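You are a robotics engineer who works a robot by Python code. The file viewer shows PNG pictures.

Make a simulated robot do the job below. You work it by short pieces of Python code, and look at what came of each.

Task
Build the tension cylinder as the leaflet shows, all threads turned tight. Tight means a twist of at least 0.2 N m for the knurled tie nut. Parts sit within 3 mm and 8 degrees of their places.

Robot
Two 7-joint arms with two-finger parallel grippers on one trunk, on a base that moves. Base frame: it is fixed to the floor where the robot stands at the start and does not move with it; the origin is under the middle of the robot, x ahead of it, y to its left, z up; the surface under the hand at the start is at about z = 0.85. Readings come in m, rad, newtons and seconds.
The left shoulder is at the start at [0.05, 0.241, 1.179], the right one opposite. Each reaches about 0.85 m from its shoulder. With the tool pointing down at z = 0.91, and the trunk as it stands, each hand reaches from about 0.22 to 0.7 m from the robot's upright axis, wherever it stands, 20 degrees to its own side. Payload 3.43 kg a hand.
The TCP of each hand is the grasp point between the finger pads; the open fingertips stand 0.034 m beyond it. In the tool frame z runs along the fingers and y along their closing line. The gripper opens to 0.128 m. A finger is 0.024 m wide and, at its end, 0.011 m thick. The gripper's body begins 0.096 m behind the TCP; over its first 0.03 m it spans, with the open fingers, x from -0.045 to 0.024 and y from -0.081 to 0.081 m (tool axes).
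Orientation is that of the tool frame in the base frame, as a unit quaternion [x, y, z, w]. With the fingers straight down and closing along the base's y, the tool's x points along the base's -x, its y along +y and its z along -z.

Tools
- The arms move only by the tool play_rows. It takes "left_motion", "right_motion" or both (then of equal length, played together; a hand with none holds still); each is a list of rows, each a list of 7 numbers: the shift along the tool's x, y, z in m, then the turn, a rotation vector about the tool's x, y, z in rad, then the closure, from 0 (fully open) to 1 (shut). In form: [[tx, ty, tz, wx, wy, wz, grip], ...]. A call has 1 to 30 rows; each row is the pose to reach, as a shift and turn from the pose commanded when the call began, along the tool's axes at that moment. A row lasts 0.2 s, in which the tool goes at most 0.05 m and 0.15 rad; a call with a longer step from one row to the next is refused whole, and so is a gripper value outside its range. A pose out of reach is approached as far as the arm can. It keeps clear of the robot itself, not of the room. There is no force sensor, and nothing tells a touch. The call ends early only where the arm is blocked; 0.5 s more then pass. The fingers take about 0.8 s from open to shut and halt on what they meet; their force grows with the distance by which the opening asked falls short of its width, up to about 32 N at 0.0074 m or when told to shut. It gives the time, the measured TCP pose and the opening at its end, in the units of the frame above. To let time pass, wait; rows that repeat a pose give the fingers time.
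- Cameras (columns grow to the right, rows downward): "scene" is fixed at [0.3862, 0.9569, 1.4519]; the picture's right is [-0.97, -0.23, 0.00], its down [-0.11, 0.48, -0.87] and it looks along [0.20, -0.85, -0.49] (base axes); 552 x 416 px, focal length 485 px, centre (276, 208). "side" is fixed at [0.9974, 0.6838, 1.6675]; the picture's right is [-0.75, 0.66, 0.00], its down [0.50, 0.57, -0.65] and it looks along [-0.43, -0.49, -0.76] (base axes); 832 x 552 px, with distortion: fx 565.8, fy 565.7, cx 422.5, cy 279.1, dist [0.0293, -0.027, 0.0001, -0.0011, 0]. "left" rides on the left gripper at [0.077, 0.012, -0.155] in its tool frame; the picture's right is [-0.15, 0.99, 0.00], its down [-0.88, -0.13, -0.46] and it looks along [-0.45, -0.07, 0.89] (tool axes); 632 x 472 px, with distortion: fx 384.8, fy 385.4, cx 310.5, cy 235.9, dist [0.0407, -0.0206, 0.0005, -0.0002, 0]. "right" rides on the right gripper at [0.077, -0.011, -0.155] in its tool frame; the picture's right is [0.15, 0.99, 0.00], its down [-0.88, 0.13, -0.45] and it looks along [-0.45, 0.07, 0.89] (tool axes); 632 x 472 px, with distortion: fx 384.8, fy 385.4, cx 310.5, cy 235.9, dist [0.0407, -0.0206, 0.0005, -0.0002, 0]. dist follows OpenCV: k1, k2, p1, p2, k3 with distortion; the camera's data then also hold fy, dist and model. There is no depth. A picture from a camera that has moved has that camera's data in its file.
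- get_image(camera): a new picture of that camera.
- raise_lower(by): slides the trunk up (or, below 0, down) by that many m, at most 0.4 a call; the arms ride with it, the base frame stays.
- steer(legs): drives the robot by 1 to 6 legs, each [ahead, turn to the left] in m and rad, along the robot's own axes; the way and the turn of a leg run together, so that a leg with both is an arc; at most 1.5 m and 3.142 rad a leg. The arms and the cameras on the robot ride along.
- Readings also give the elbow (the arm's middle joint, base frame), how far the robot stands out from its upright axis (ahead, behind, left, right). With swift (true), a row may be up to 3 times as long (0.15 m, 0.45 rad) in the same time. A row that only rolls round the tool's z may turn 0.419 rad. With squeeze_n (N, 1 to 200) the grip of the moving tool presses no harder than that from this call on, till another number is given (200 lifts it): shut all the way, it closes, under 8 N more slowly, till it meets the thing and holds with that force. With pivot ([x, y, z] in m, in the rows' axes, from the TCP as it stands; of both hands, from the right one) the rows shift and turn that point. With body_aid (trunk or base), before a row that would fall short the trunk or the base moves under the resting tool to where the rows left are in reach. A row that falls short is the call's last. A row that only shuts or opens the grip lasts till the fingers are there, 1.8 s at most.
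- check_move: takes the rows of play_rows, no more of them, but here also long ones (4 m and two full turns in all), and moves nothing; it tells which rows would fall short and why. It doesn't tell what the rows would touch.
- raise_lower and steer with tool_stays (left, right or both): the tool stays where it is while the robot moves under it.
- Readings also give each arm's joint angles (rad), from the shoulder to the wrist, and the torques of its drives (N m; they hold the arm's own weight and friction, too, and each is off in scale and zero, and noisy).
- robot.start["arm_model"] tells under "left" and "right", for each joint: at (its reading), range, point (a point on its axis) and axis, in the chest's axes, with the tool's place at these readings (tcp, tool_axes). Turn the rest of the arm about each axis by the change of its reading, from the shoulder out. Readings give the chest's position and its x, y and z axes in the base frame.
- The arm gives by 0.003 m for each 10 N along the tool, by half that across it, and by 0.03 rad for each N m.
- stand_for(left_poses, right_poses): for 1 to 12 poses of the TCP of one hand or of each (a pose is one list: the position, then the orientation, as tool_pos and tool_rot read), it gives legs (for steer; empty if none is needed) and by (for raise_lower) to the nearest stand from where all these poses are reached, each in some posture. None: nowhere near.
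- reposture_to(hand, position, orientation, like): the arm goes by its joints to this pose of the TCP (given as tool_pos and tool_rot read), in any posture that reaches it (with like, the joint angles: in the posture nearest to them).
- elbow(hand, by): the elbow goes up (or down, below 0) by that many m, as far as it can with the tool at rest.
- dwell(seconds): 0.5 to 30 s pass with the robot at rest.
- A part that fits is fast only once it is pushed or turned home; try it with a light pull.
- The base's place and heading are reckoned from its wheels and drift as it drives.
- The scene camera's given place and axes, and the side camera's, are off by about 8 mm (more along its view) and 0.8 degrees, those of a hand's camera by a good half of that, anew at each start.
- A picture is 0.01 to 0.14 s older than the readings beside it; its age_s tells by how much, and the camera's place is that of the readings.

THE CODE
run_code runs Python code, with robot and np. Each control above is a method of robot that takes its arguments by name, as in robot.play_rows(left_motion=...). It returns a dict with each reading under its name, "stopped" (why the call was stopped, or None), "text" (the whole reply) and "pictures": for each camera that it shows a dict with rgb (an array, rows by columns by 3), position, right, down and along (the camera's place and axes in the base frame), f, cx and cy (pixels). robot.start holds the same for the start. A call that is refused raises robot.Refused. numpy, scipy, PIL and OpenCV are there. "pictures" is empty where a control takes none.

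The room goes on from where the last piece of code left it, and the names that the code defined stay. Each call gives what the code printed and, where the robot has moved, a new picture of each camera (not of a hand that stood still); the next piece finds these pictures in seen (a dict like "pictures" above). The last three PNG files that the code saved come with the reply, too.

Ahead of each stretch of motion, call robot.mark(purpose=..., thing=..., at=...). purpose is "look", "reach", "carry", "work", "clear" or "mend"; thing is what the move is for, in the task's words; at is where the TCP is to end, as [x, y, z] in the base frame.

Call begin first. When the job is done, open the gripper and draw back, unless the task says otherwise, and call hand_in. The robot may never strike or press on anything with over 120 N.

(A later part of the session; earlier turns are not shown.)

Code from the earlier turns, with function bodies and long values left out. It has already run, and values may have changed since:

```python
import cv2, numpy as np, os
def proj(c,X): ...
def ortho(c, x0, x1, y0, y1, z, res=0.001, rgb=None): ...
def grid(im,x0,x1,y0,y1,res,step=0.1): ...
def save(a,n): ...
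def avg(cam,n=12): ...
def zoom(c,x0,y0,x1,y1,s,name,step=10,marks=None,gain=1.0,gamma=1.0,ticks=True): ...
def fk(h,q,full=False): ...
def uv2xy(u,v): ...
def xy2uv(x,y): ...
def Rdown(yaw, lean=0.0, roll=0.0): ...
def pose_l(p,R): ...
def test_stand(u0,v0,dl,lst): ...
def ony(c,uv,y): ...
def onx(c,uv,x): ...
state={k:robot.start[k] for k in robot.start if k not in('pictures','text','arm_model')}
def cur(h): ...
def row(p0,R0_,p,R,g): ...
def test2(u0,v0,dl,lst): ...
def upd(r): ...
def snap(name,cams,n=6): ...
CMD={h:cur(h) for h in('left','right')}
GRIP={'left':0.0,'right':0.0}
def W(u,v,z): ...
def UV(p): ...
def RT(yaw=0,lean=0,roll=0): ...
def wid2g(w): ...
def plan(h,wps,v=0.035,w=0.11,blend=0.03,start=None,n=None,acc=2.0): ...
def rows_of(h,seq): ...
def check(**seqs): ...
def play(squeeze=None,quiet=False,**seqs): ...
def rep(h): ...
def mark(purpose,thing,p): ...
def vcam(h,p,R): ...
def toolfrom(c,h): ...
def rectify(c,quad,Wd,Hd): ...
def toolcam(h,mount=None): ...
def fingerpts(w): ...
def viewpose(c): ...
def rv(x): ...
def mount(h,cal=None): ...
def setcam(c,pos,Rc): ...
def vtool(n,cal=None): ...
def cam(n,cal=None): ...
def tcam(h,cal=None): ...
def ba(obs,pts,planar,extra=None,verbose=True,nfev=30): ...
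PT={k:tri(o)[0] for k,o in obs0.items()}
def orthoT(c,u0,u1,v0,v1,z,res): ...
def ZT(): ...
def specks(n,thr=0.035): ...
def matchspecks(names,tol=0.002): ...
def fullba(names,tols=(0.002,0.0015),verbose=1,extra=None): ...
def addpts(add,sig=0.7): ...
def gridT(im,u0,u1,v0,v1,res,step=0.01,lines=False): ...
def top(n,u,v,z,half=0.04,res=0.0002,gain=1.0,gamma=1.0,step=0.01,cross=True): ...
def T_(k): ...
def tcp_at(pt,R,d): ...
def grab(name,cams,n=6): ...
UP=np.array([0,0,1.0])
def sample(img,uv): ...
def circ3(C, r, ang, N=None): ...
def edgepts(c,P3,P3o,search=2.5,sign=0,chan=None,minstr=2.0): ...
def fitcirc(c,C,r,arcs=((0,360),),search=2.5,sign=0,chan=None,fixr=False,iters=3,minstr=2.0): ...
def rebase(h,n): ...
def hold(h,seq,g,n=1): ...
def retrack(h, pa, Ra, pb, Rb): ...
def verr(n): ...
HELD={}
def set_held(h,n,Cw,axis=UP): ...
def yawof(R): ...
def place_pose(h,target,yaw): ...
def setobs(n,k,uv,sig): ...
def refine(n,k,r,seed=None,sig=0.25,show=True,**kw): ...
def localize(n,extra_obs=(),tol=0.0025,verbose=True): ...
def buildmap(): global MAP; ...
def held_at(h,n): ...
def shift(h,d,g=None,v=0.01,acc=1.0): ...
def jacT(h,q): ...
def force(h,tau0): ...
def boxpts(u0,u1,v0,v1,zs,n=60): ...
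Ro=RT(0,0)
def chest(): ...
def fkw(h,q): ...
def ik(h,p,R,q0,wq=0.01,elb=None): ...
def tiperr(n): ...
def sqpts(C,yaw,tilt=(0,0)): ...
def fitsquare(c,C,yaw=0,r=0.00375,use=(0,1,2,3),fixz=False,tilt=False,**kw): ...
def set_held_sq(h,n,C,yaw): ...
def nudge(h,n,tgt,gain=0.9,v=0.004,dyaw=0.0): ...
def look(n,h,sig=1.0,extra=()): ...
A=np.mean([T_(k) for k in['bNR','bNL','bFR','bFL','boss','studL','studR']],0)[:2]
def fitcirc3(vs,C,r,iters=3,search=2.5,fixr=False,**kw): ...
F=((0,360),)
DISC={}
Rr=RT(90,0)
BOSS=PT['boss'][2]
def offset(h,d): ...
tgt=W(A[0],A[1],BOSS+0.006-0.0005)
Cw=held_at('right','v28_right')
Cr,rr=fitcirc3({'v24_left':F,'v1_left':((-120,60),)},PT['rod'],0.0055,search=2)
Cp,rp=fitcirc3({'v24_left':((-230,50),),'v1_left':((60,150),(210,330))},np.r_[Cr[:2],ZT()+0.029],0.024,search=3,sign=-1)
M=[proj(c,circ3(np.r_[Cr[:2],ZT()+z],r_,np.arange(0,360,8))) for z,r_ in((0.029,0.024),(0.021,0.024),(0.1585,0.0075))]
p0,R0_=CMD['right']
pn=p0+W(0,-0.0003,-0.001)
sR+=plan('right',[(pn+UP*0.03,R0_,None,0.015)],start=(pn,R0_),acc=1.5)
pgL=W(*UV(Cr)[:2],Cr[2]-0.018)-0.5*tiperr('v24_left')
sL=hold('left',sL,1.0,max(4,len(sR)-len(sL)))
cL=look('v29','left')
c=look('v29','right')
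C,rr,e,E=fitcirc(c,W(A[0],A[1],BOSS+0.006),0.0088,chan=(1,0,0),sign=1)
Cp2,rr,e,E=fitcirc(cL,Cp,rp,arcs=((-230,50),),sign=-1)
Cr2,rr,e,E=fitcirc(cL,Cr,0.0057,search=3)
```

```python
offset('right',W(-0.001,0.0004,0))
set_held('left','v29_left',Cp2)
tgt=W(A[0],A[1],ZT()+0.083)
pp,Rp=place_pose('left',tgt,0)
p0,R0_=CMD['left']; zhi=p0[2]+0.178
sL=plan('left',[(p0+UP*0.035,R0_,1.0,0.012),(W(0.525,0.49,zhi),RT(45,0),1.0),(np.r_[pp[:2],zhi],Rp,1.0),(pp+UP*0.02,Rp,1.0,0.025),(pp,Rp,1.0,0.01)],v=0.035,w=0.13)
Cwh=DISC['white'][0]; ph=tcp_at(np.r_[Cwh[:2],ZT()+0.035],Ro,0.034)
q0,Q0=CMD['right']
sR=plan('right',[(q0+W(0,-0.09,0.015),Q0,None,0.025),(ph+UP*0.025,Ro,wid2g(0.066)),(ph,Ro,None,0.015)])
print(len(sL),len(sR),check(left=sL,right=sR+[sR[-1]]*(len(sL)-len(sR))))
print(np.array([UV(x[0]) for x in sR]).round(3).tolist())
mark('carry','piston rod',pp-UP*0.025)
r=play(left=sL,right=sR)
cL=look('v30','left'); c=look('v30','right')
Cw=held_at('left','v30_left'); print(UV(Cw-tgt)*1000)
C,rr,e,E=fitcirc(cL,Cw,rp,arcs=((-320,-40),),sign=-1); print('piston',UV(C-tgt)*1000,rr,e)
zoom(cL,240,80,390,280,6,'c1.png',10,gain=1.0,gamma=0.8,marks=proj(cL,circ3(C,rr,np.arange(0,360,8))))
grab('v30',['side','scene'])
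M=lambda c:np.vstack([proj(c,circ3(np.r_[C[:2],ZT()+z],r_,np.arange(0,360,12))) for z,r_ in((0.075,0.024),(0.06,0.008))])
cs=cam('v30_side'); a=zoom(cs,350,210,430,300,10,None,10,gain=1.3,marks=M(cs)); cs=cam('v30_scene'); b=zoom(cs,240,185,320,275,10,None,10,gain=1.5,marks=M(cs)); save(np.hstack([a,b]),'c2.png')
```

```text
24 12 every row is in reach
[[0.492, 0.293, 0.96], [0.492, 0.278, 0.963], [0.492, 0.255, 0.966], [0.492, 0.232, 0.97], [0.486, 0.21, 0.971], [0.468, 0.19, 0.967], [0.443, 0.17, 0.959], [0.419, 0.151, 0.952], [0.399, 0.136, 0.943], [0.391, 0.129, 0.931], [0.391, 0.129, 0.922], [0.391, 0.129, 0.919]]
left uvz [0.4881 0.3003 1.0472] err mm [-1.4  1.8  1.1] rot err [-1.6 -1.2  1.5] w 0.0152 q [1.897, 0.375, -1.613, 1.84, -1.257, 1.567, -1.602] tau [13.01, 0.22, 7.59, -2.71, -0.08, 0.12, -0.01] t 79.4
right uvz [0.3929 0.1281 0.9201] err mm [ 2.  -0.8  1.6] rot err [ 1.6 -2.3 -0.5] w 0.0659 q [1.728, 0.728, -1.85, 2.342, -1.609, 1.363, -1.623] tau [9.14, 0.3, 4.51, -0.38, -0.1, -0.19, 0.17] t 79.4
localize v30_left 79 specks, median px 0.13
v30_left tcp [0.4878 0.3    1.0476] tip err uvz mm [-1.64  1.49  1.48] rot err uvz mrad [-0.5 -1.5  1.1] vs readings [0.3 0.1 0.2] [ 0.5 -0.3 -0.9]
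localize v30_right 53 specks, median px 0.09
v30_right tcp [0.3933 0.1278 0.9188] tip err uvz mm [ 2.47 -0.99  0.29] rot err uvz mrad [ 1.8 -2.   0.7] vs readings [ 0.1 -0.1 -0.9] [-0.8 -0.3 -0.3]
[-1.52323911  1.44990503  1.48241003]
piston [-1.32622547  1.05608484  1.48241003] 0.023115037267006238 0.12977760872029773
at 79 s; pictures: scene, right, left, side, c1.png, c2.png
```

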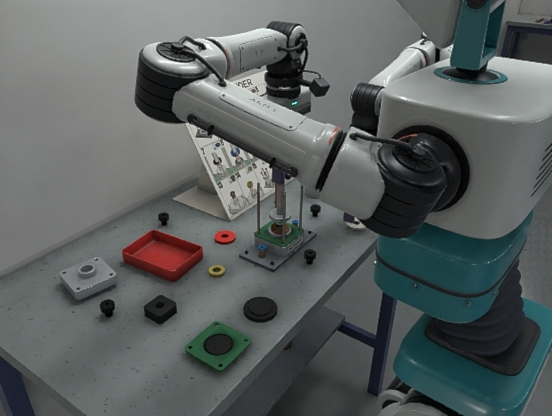

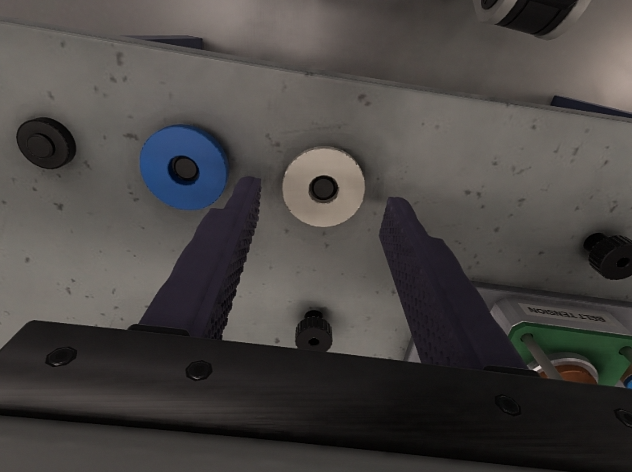

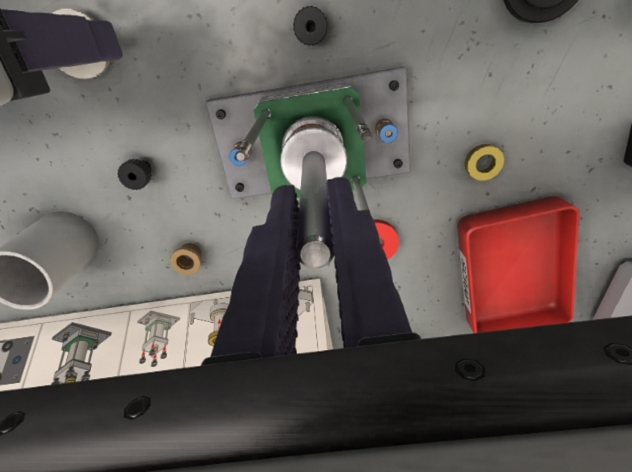

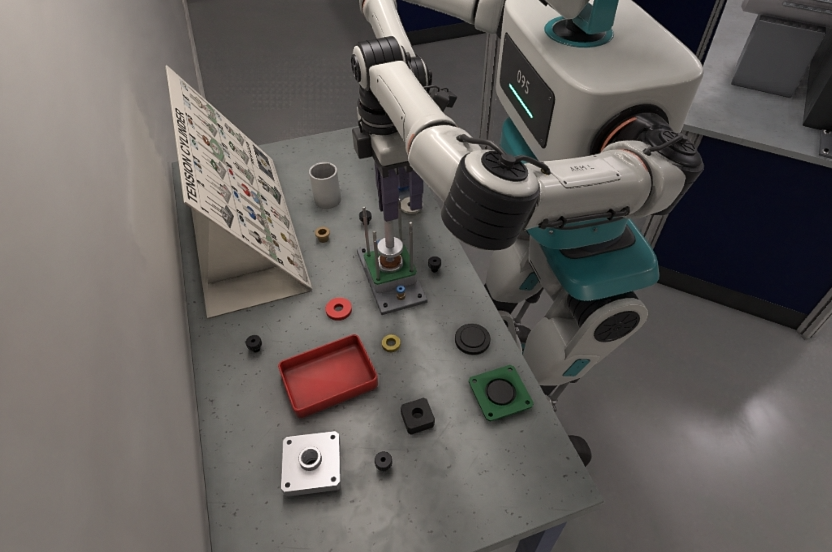

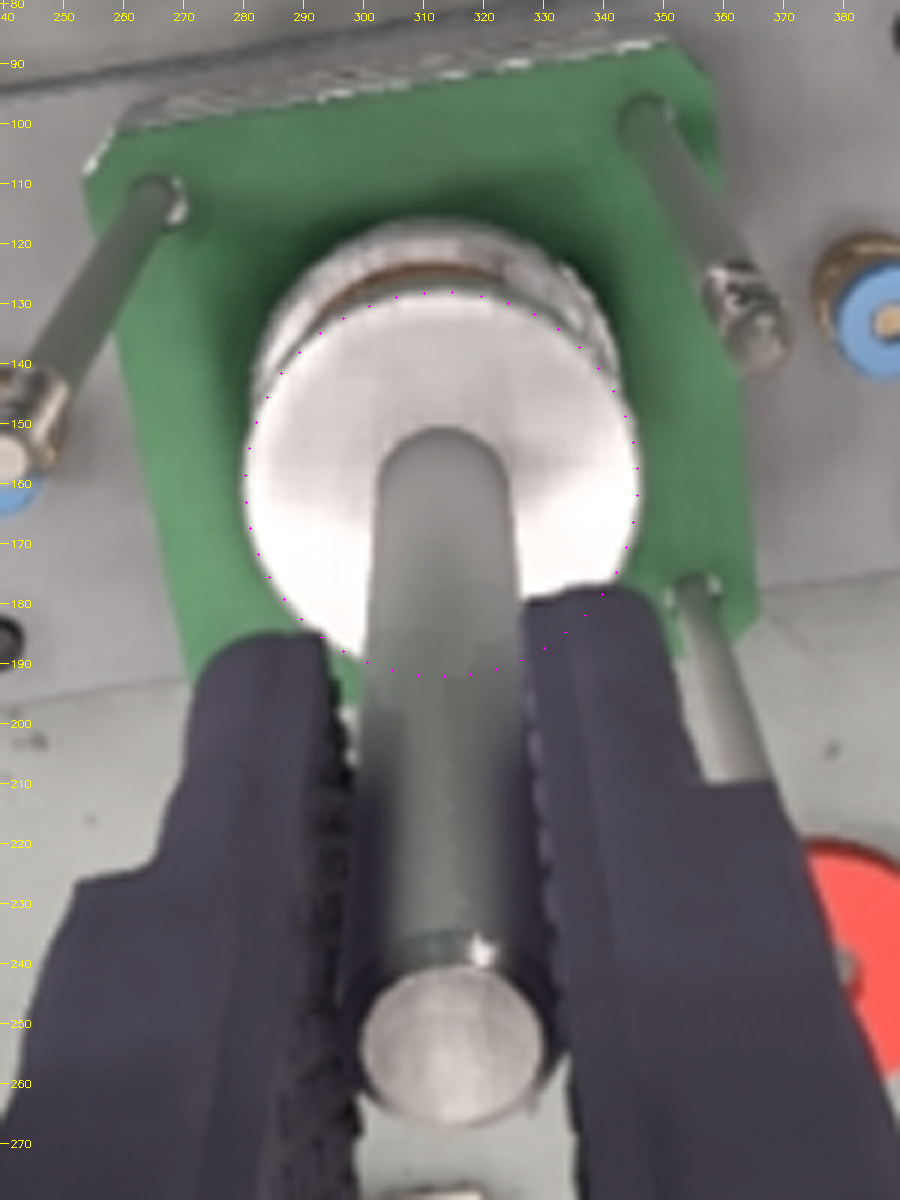

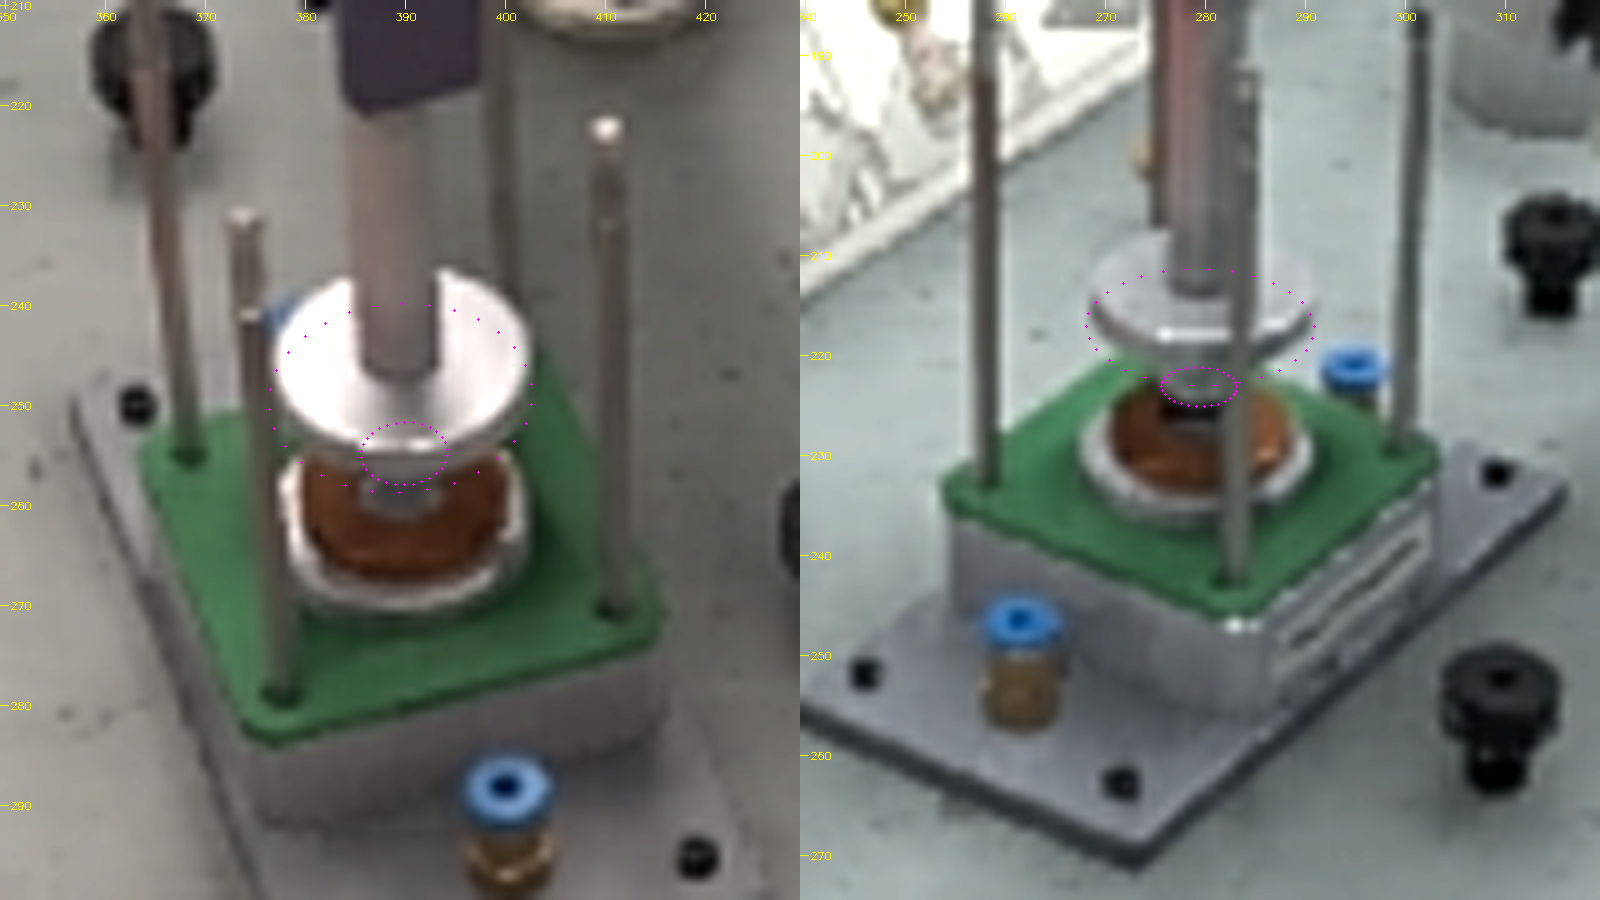

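```python
p,R=vtool('v30_left'); HELD['left']['pt']=R.T@((C+Cw)/2-p)
tgt=W(A[0],A[1],ZT()+0.078)
sL=nudge('left','v30_left',tgt,gain=0.7,v=0.003)
pg=tcp_at(np.r_[Cwh[:2],ZT()+0.0085],Ro,0.034)-0.6*tiperr('v30_right')
sR=plan('right',[(pg,Ro,wid2g(0.06))],v=0.012); sR=hold('right',sR,wid2g(0.06),1); sR=hold('right',sR,1.0,4)
r=play(left=sL,right=sR)
cL=look('v31','left'); c=look('v31','right')
Cw=held_at('left','v31_left'); print(UV(Cw-tgt)*1000)
Cd,rr,e,E=fitcirc(c,Cwh,0.024,arcs=((-60,60),(120,240)),sign=-1); print(UV(Cd),rr,e)
Cd2,rr,e,E=fitcirc(c,Cwh,0.0087,sign=1); print(UV(Cd2),rr,e)
p,R=vtool('v31_right'); print(R.T@(Cd-p))
```

```text
left uvz [0.4899 0.2984 1.0405] err mm [-0.6  0.8  0.9] rot err [ 0.3 -1.6  1.5] w 0.0152 q [1.883, 0.368, -1.623, 1.834, -1.272, 1.557, -1.602] tau [13.17, 0.76, 7.46, -2.52, 0.0, 0.07, -0.01] t 82.0
right uvz [0.3914 0.1299 0.8904] err mm [ 2.   0.4 -1.5] rot err [ 2.  -0.4 -0.5] w 0.0471 q [1.663, 0.714, -1.895, 2.334, -1.703, 1.33, -1.602] tau [9.16, 0.0, 4.67, 0.52, -0.05, -0.13, 0.2] t 82.0
localize v31_left 79 specks, median px 0.11
v31_left tcp [0.4897 0.2978 1.0401] tip err uvz mm [-0.74  0.25  0.46] rot err uvz mrad [ 0.1 -1.   1.1] vs readings [ 0.5  0.4 -0.3] [-0.   0.1 -0. ]
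localize v31_right 40 specks, median px 0.11
v31_right tcp [0.3906 0.1285 0.8915] tip err uvz mm [ 1.23 -0.97 -0.37] rot err uvz mrad [1.1 0.2 0.4] vs readings [-0.3 -0.9  0.8] [ 0.2 -0.6  0.3]
[ 0.43165387 -0.81624892 -1.01709343]
[0.3910562  0.12853905 0.86324148] 0.02410790594105494 0.20670544867563934
[0.39121849 0.12861303 0.86324148] 0.008780965459296453 0.15432295581715225
[-4.15744631e-04  4.54228803e-05  2.82572755e-02]
at 82 s; pictures: scene, right, left, side
```

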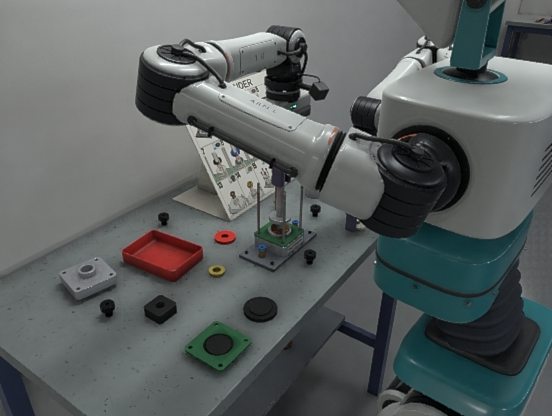

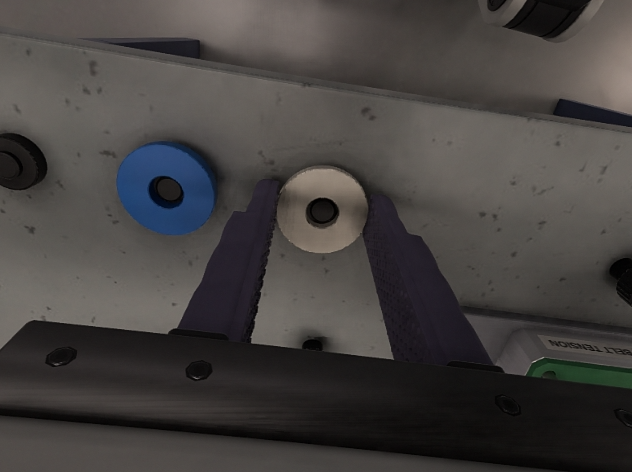

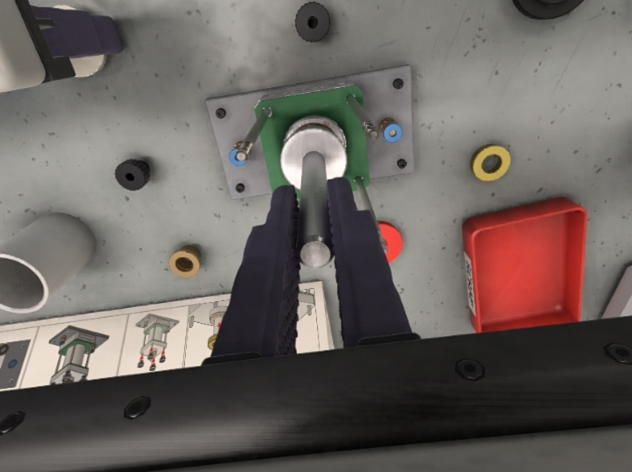

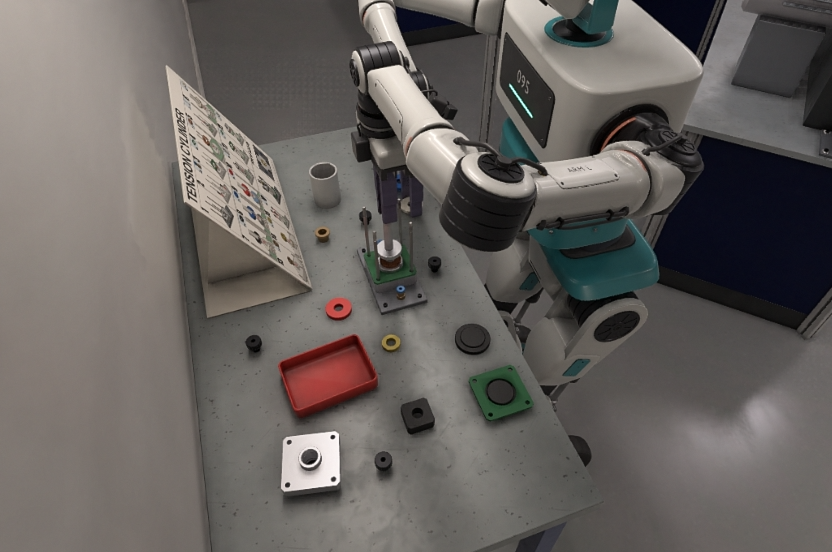

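```python
set_held('right','v31_right',(Cd+Cd2)/2)
def insert(h,n,tgt,gain=0.55,first=0.001,v=0.004,fast=None):
    e=held_at(h,n)-tgt; p0,R0_=CMD[h]; d=-np.r_[e[:2],0]*gain
    w=[(p0+d-UP*first,R0_,None,0.001)]
    if fast: w+=[(p0+d-UP*fast[0],R0_,None,v),(p0+d-UP*(e[2]-fast[1]),R0_,None,fast[2])]
    w+=[(p0+d-UP*e[2],R0_,None,v)]
    return plan(h,w,acc=1.0 if not fast else 1.5)
tgt=W(A[0],A[1],ZT()+0.056)
tau0=np.array(state['left_joint torques'])
s=insert('left','v31_left',tgt); mark('work','piston rod into the base',s[-1][0])
r=play(left=s)
cL=look('v32','left',1.5); Cw=held_at('left','v32_left'); print(UV(Cw-tgt)*1000,force('left',tau0))
C,rr,e,E=fitcirc(cL,Cw,rp,arcs=((-320,-40),),sign=-1); print('piston',UV(C-tgt)*1000,rr,e)
grab('v32',['side','scene'])
M=lambda c:np.vstack([proj(c,circ3(np.r_[C[:2],ZT()+z],r_,np.arange(0,360,12))) for z,r_ in((0.05,0.02),)])
cs=cam('v32_side'); a=zoom(cs,350,210,430,300,10,None,10,gain=1.3); cs=cam('v32_scene'); b=zoom(cs,240,185,320,275,10,None,10,gain=1.5); save(np.hstack([a,b]),'c2.png')
```

```text
left uvz [0.4913 0.2993 1.0201] err mm [1.  1.2 1.4] rot err [ 3.9 -4.3  1.4] w 0.0152 q [1.852, 0.367, -1.648, 1.85, -1.314, 1.531, -1.59] tau [12.25, -0.22, 6.48, -2.19, -0.03, -0.38, -0.03] t 83.8
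localize v32_left 71 specks, median px 0.12
v32_left tcp [0.4899 0.2985 1.0204] tip err uvz mm [-0.2   0.56  1.72] rot err uvz mrad [ 5.1 -3.1  1.9] vs readings [ 0.5 -0.3 -0.2] [-0.5 -0.1  0.8]
[0.91326503 0.36304012 1.26190401] [-0.2 -1.9 -3.7]
piston [1.06580689 0.13988593 1.26190401] 0.02317144347232874 0.15620391866229402
at 84 s; pictures: scene, left, side, c2.png
```

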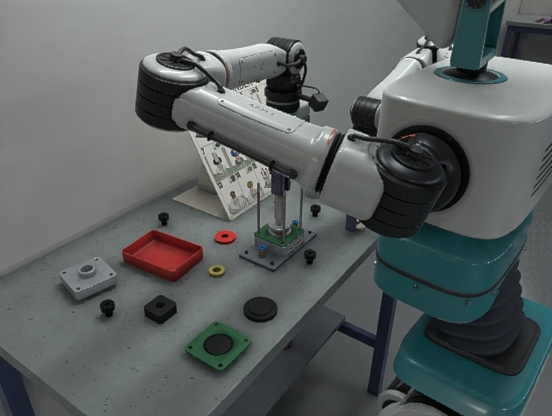

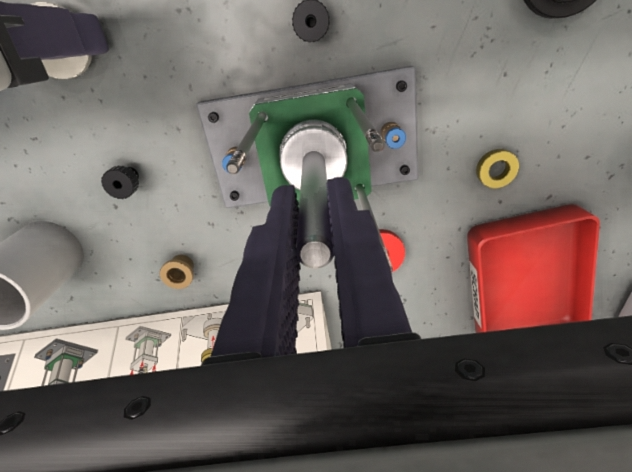

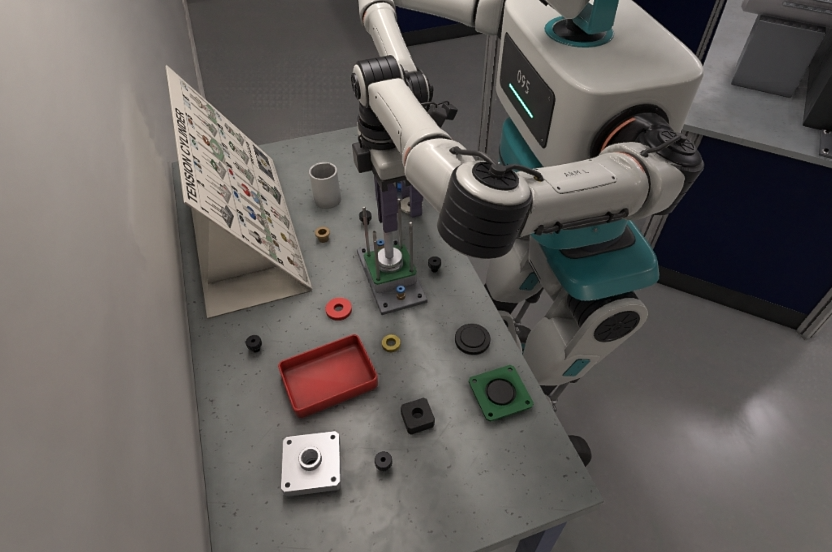

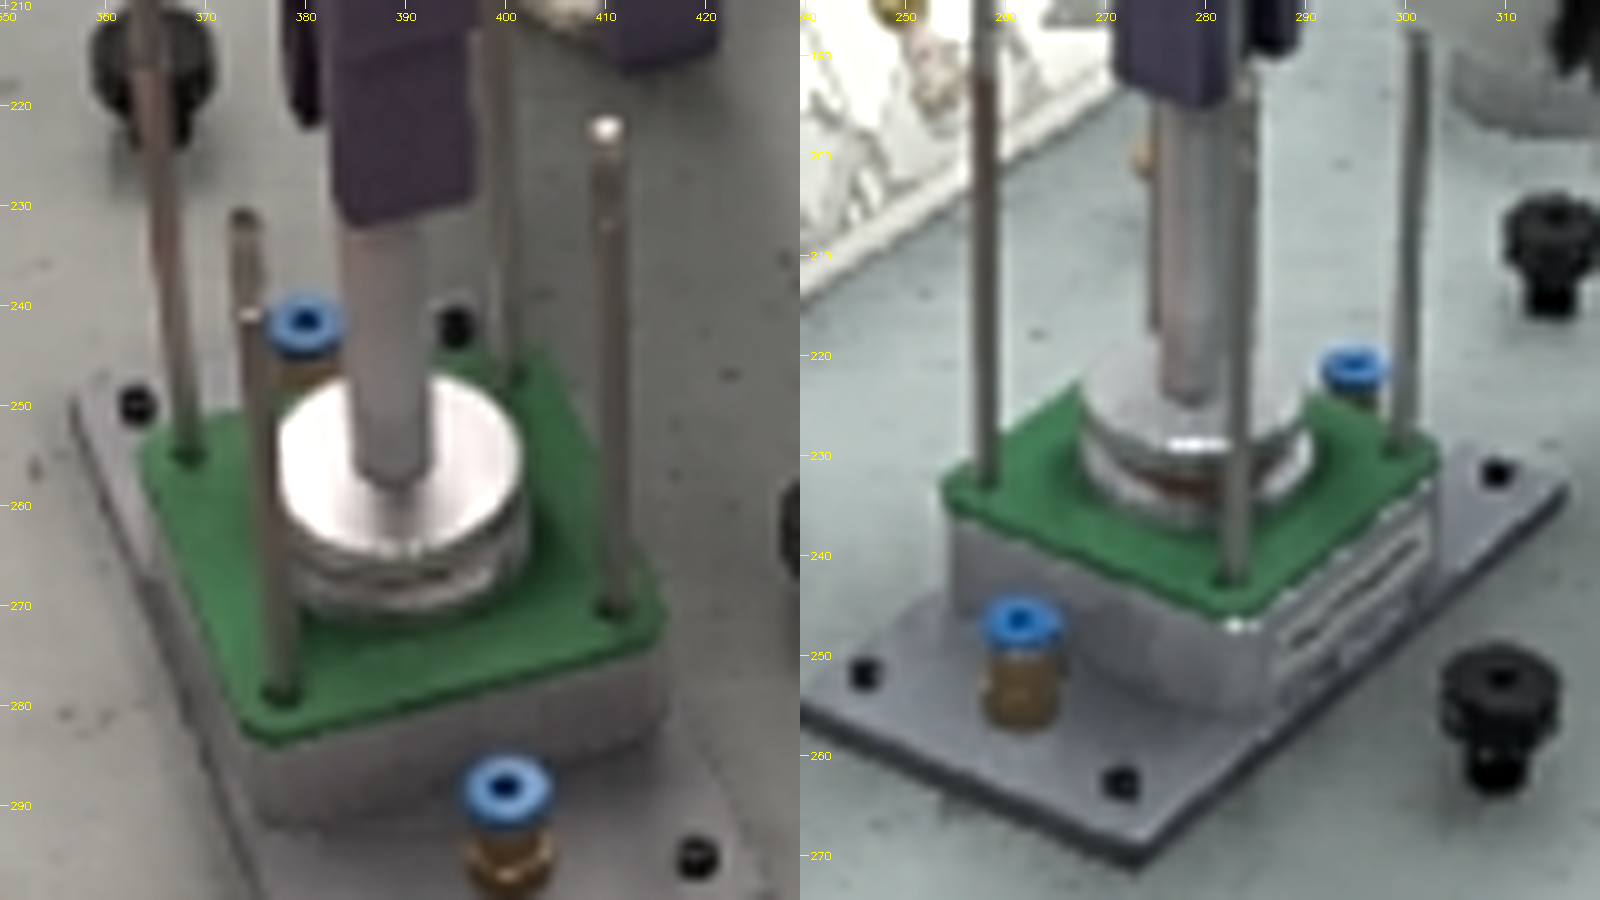

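```python
p0,R0_=CMD['left']
s=[(p0+W(-0.0004,-0.0001,0.002),R0_,1.0),(p0+W(-0.0007,-0.0002,0.0018),R0_,1.0),(p0+W(-0.0007,-0.0002,0.0),R0_,1.0)]
r=play(left=s)
cL=look('v33','left',1.5); Cw=held_at('left','v33_left'); print(UV(Cw-tgt)*1000,force('left',tau0))
C,rr,e,E=fitcirc(cL,Cw,rp,arcs=((-320,-40),),sign=-1); print('piston',UV(C-tgt)*1000,rr,e)
Ct,rr,e,E=fitcirc(cL,Cw+UP*0.132,0.0057,search=3); print('top',(UV(Ct)[:2]-A)*1000,rr,e)
```

```text
left uvz [0.4892 0.298  1.0197] err mm [-0.4  0.2  1. ] rot err [ 3.9 -4.3  1.4] w 0.0152 q [1.852, 0.367, -1.648, 1.854, -1.314, 1.531, -1.587] tau [11.67, -0.09, 6.52, -1.89, 0.15, -0.48, -0.02] t 84.9
localize v33_left 73 specks, median px 0.12
v33_left tcp [0.4888 0.2979 1.0203] tip err uvz mm [-0.61  0.25  1.67] rot err uvz mrad [ 5.8 -3.5  1.3] vs readings [-0.1 -0.5 -0.5] [ 0.1  0.6 -0.1]
[-0.16077027 -0.08239885  1.21788881] [-0.8 -1.8 -4.4]
piston [-0.06130261 -0.3077118   1.21788881] 0.023187238219208584 0.14013719406197825
top [-1.12942179  0.01708693] 0.005024909409904289 0.3368878743962691
at 85 s; pictures: scene, side
```

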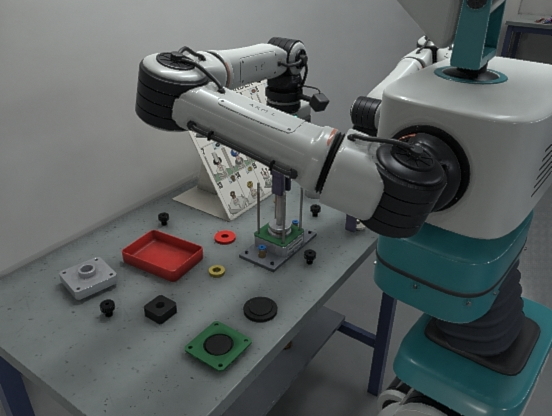

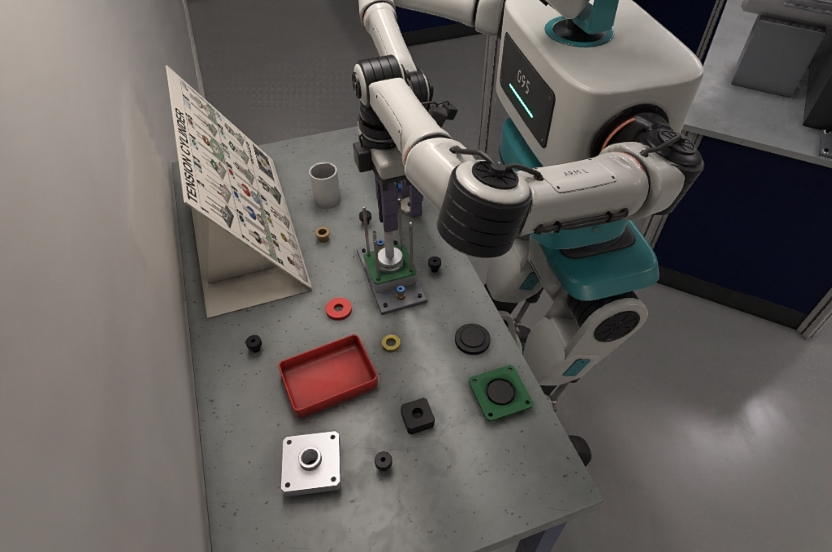

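```python
p0,R0_=CMD['left']; pn=p0+UP*0.001
s=[(p0-UP*0.003,R0_,1.0),(p0-UP*0.003,R0_,1.0),(pn,R0_,1.0),(pn,R0_,wid2g(0.034))]
GRIP['left']=wid2g(0.034); s+=plan('left',[(pn+UP*0.068,R0_,wid2g(0.04),0.025)],start=(pn,R0_),acc=1.5); GRIP['left']=1.0
mark('clear','piston rod',s[-1][0])
r=play(left=s)
cL=look('v34','left')
C,rr,e,E=fitcirc(cL,W(A[0],A[1],ZT()+0.0573),rp,arcs=((-320,-40),),sign=-1); print('piston',(UV(C)[:2]-A)*1000,rr,e)
RODZ=ZT()+0.0573+Cr[2]-Cp[2]; print(RODZ-ZT())
Ct,rr,e,E=fitcirc(cL,W(A[0],A[1],RODZ),0.0057,search=3); print('top',(UV(Ct)[:2]-A)*1000,rr,e)
zoom(cL,240,70,390,230,7,'c1.png',10,gain=1.0,gamma=0.8,marks=np.vstack([proj(cL,circ3(C,rp,np.arange(0,360,8))),proj(cL,circ3(W(A[0],A[1],RODZ),0.0057,np.arange(0,360,15)))]))
```

```text
left uvz [0.4904 0.2999 1.0876] err mm [ 0.8  2.1 -0.1] rot err [-0.  -3.6 -0.5] w 0.0397 q [1.958, 0.361, -1.562, 1.78, -1.187, 1.637, -1.625] tau [11.95, -0.08, 6.62, -2.88, 0.02, 0.14, -0.04] t 87.6
localize v34_left 82 specks, median px 0.13
v34_left tcp [0.4887 0.2983 1.0884] tip err uvz mm [-0.72  0.44  0.72] rot err uvz mrad [-0.2 -3.   1.2] vs readings [-0.1 -0.4  0.1] [-1.1 -0.5  1.1]
piston [ 0.08166331 -0.33859738] 0.02320017691737928 0.1215815919304637
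0.18937174411834412
top [-1.8135239   0.13719993] 0.005789192787022237 0.22058861076114447
at 88 s; pictures: scene, left, side, c1.png
```

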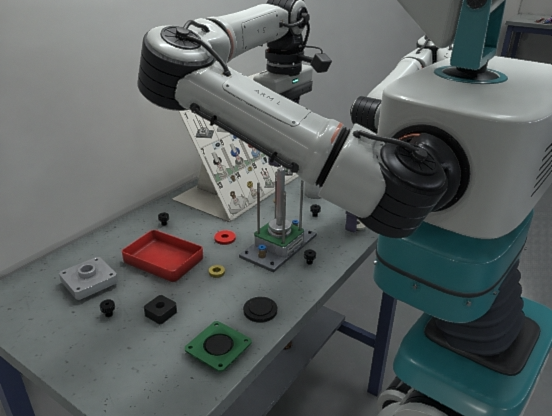

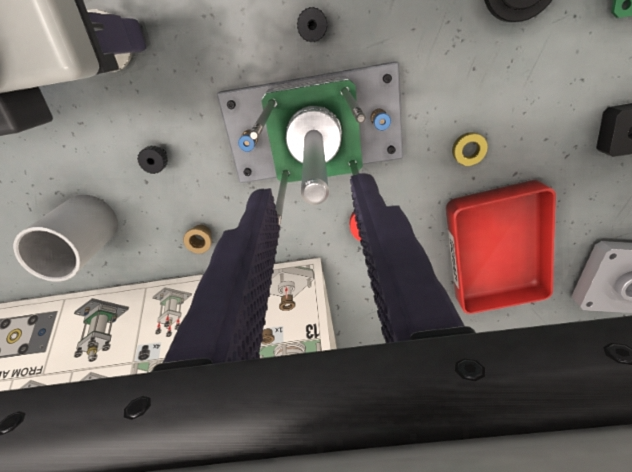

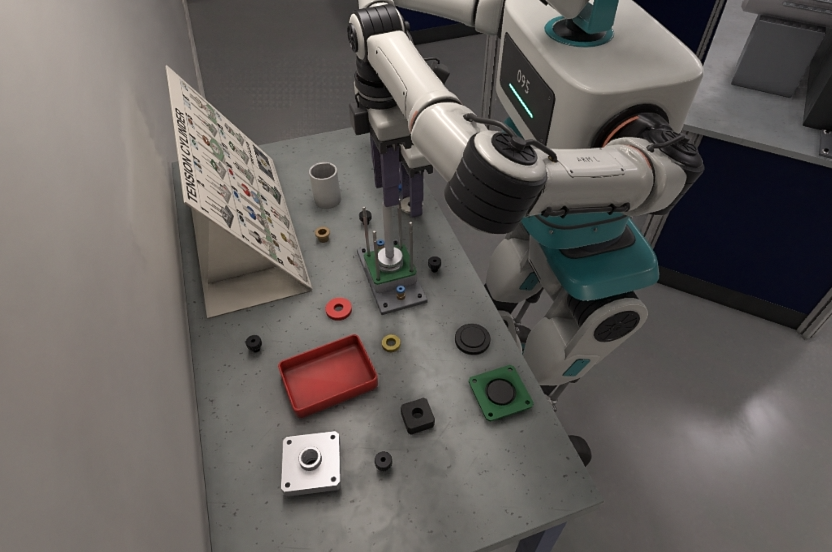

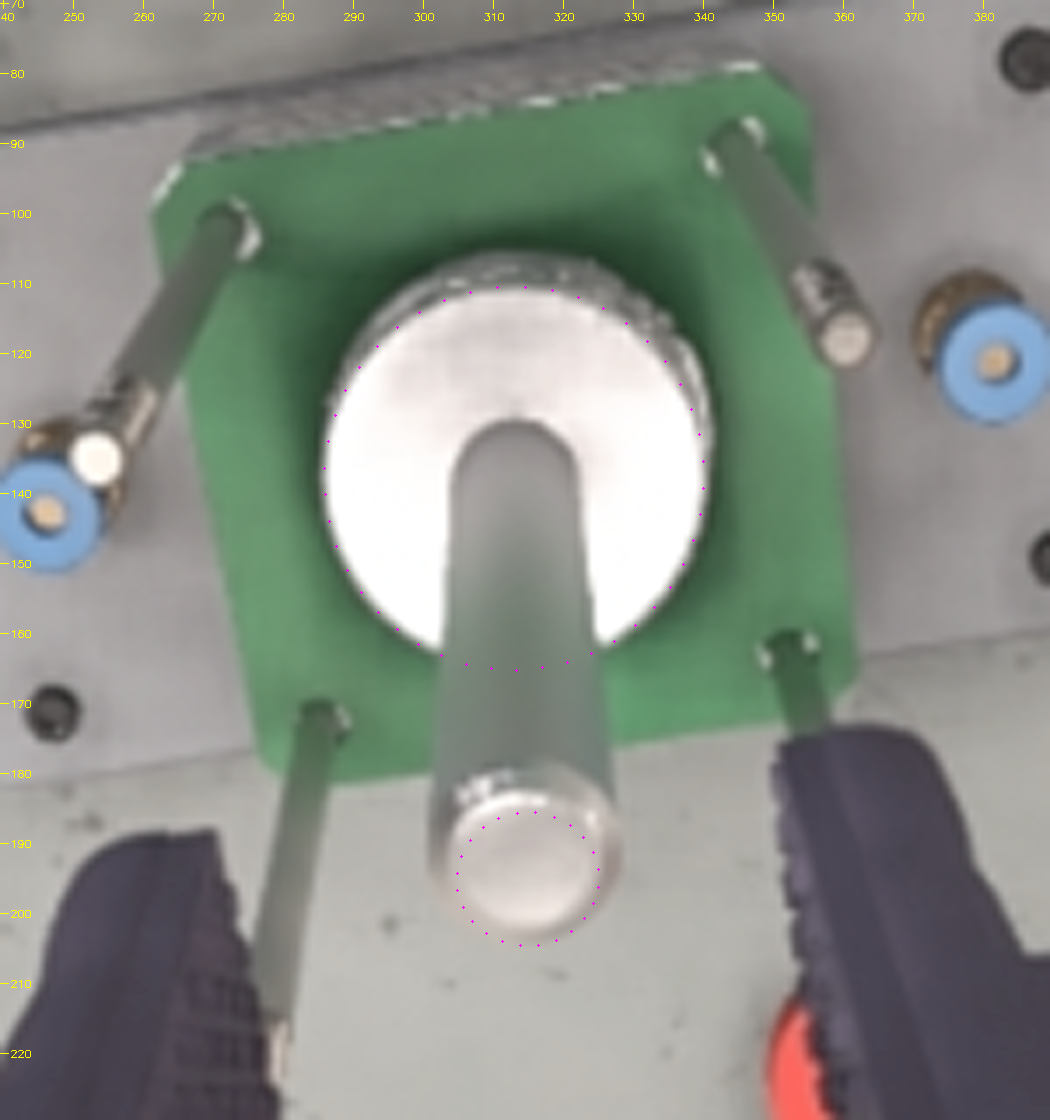

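```python
Cred,rr=fitcirc3({'v1_right':F,'v14_left':F,'v29_right':((-180,-20),)},PT['red'],0.0087,chan=(1,-0.5,-0.5),sign=1)
Rred=RT(-25,0); ph=tcp_at(np.r_[Cred[:2],ZT()+0.028],Rred,0.034)
p0,R0_=CMD['left']
s=plan('left',[(W(0.575,0.345,p0[2]),RT(-22,0),wid2g(0.06)),(np.r_[ph[:2],1.03],Rred,wid2g(0.066)),(ph,Rred,None,0.025)])
print(len(s),check(left=s+[(ph-UP*0.027,Rred,0.5)])); print(np.array([UV(x[0]) for x in s]).round(3).tolist())
```

```text
circle [0.6055 0.3457 0.8581] h 0.0086 r 8.44 e 0.07
13 every row is in reach
[[0.495, 0.301, 1.088], [0.511, 0.31, 1.088], [0.533, 0.322, 1.088], [0.556, 0.334, 1.087], [0.576, 0.343, 1.077], [0.593, 0.345, 1.054], [0.602, 0.346, 1.027], [0.606, 0.346, 1.003], [0.606, 0.346, 0.98], [0.606, 0.346, 0.956], [0.606, 0.346, 0.933], [0.606, 0.346, 0.917], [0.606, 0.346, 0.912]]
at 88 s; pictures: scene, side
```

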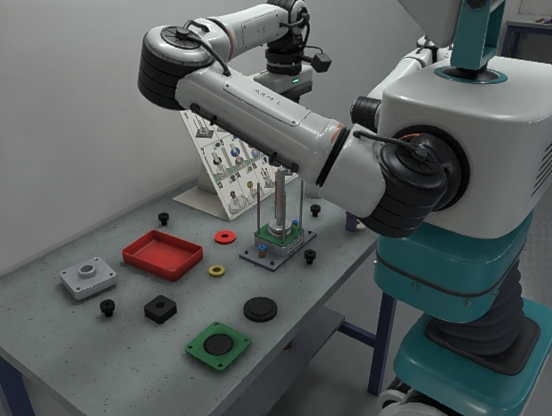

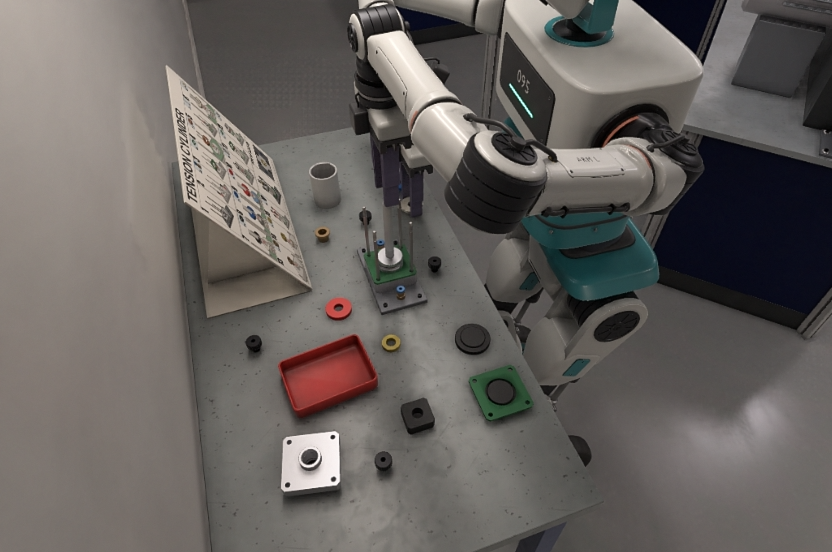

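```python
mark('reach','red disc',ph-UP*0.027)
r=play(left=s)
cL=look('v35','left')
C,rr,e,E=fitcirc(cL,Cred,0.0087,chan=(1,-0.5,-0.5),sign=1); print(UV(C),rr,e)
zoom(cL,240,120,390,250,7,'c1.png',10,gain=1.0,gamma=0.8)
```

```text
left uvz [0.6059 0.3452 0.9121] err mm [ 0.4 -0.5  0.6] rot err [-4.5 -0.3 -2.1] w 0.0656 q [1.592, 0.422, -1.719, 1.511, -1.543, 1.429, -2.41] tau [14.28, -0.12, 6.91, -0.81, -0.06, 0.1, 0.06] t 90.7
localize v35_left 24 specks, median px 0.11
v35_left tcp [0.6057 0.3455 0.9107] tip err uvz mm [ 0.29 -0.3  -0.84] rot err uvz mrad [-3.4 -1.7 -1.4] vs readings [ 1.2  0.  -0.9] [-0.2 -0.1  0.4]
[0.60556057 0.34577725 0.85810032] 0.008498166914076984 0.27690137312761065
at 91 s; pictures: scene, left, side, c1.png
```

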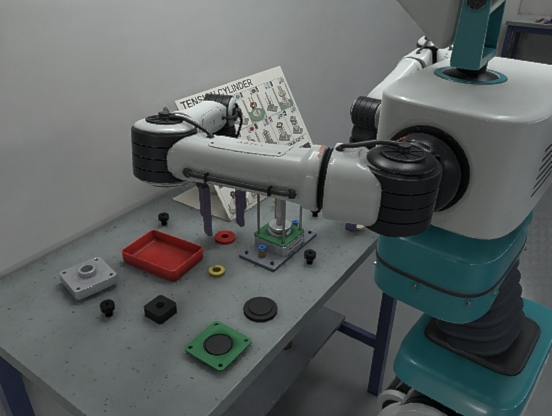

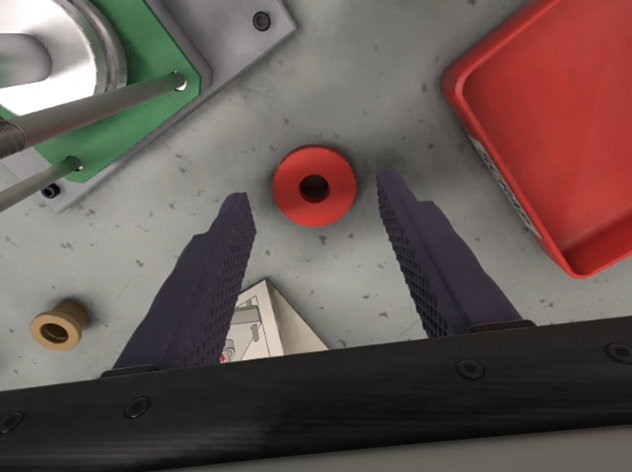

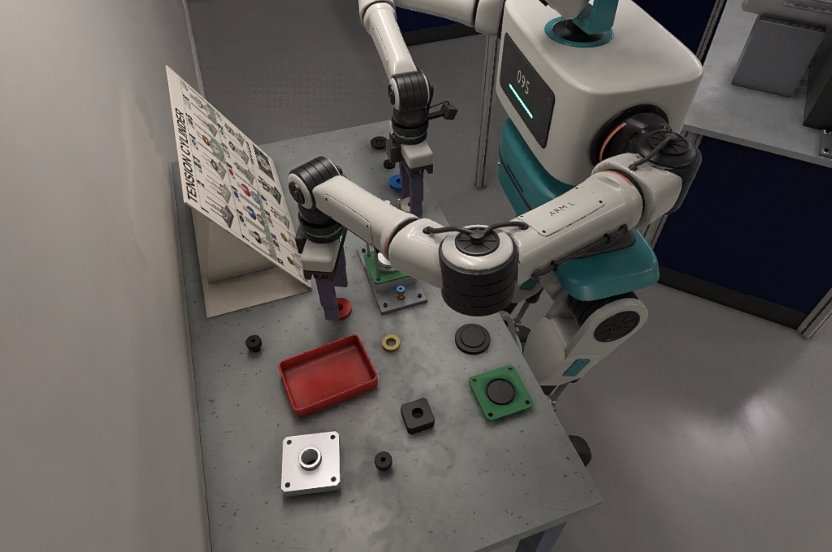

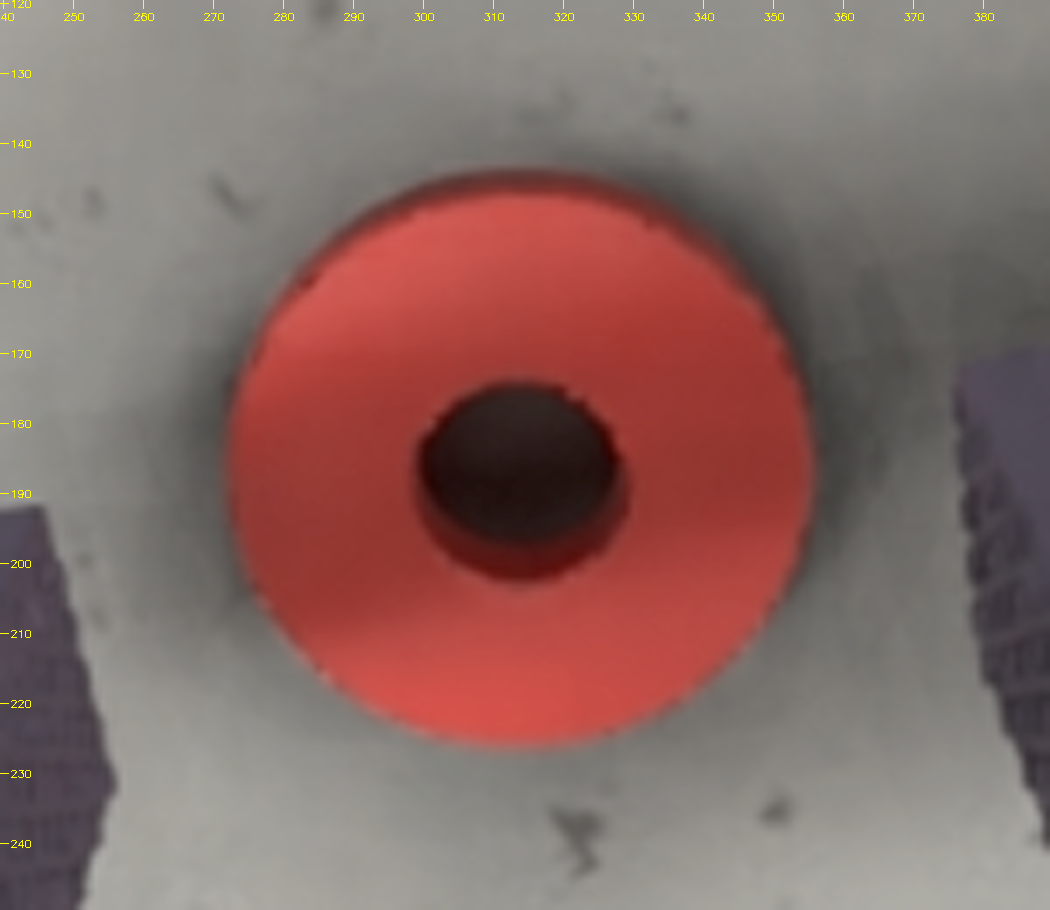

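```python
pg=tcp_at(np.r_[Cred[:2],ZT()+0.0013],Rred,0.034)-0.5*tiperr('v35_left')
s=plan('left',[(pg,Rred,wid2g(0.06))],v=0.01); s=hold('left',s,wid2g(0.06),1); s=hold('left',s,1.0,1)
r=play(left=s)
cL=look('v36','left')
C,rr,e,E=fitcirc(cL,Cred,0.0087,chan=(1,0,0),sign=1); print(UV(C),rr,e)
C2,rr,e,E=fitcirc(cL,Cred,0.024,arcs=((-85,35),),chan=(1,-0.5,-0.5),sign=-1,fixr=True); print(UV(C2),rr,e)
set_held('left','v36_left',(C+C2)/2); print(HELD['left']['pt'])
```

```text
left uvz [0.604  0.3453 0.883 ] err mm [-1.3 -0.5 -2.3] rot err [-4.5 -0.3 -2.1] w 0.0449 q [1.548, 0.417, -1.74, 1.504, -1.58, 1.389, -2.407] tau [14.55, -0.39, 6.91, -0.66, -0.03, 0.09, 0.01] t 93.2
localize v36_left 25 specks, median px 0.13
v36_left tcp [0.6043 0.3461 0.8842] tip err uvz mm [-1.06  0.13 -1.04] rot err uvz mrad [-3.1 -1.3 -0.6] vs readings [0.4 0.2 0.1] [0.4 0.2 0.5]
[0.60536566 0.34563031 0.85810032] 0.008616166653957964 0.19812243300901358
[0.60470725 0.34575655 0.85810032] 0.024 0.11204706800096083
[-7.90518108e-04  5.94457168e-05  2.61290919e-02]
at 93 s; pictures: scene, left, side
```

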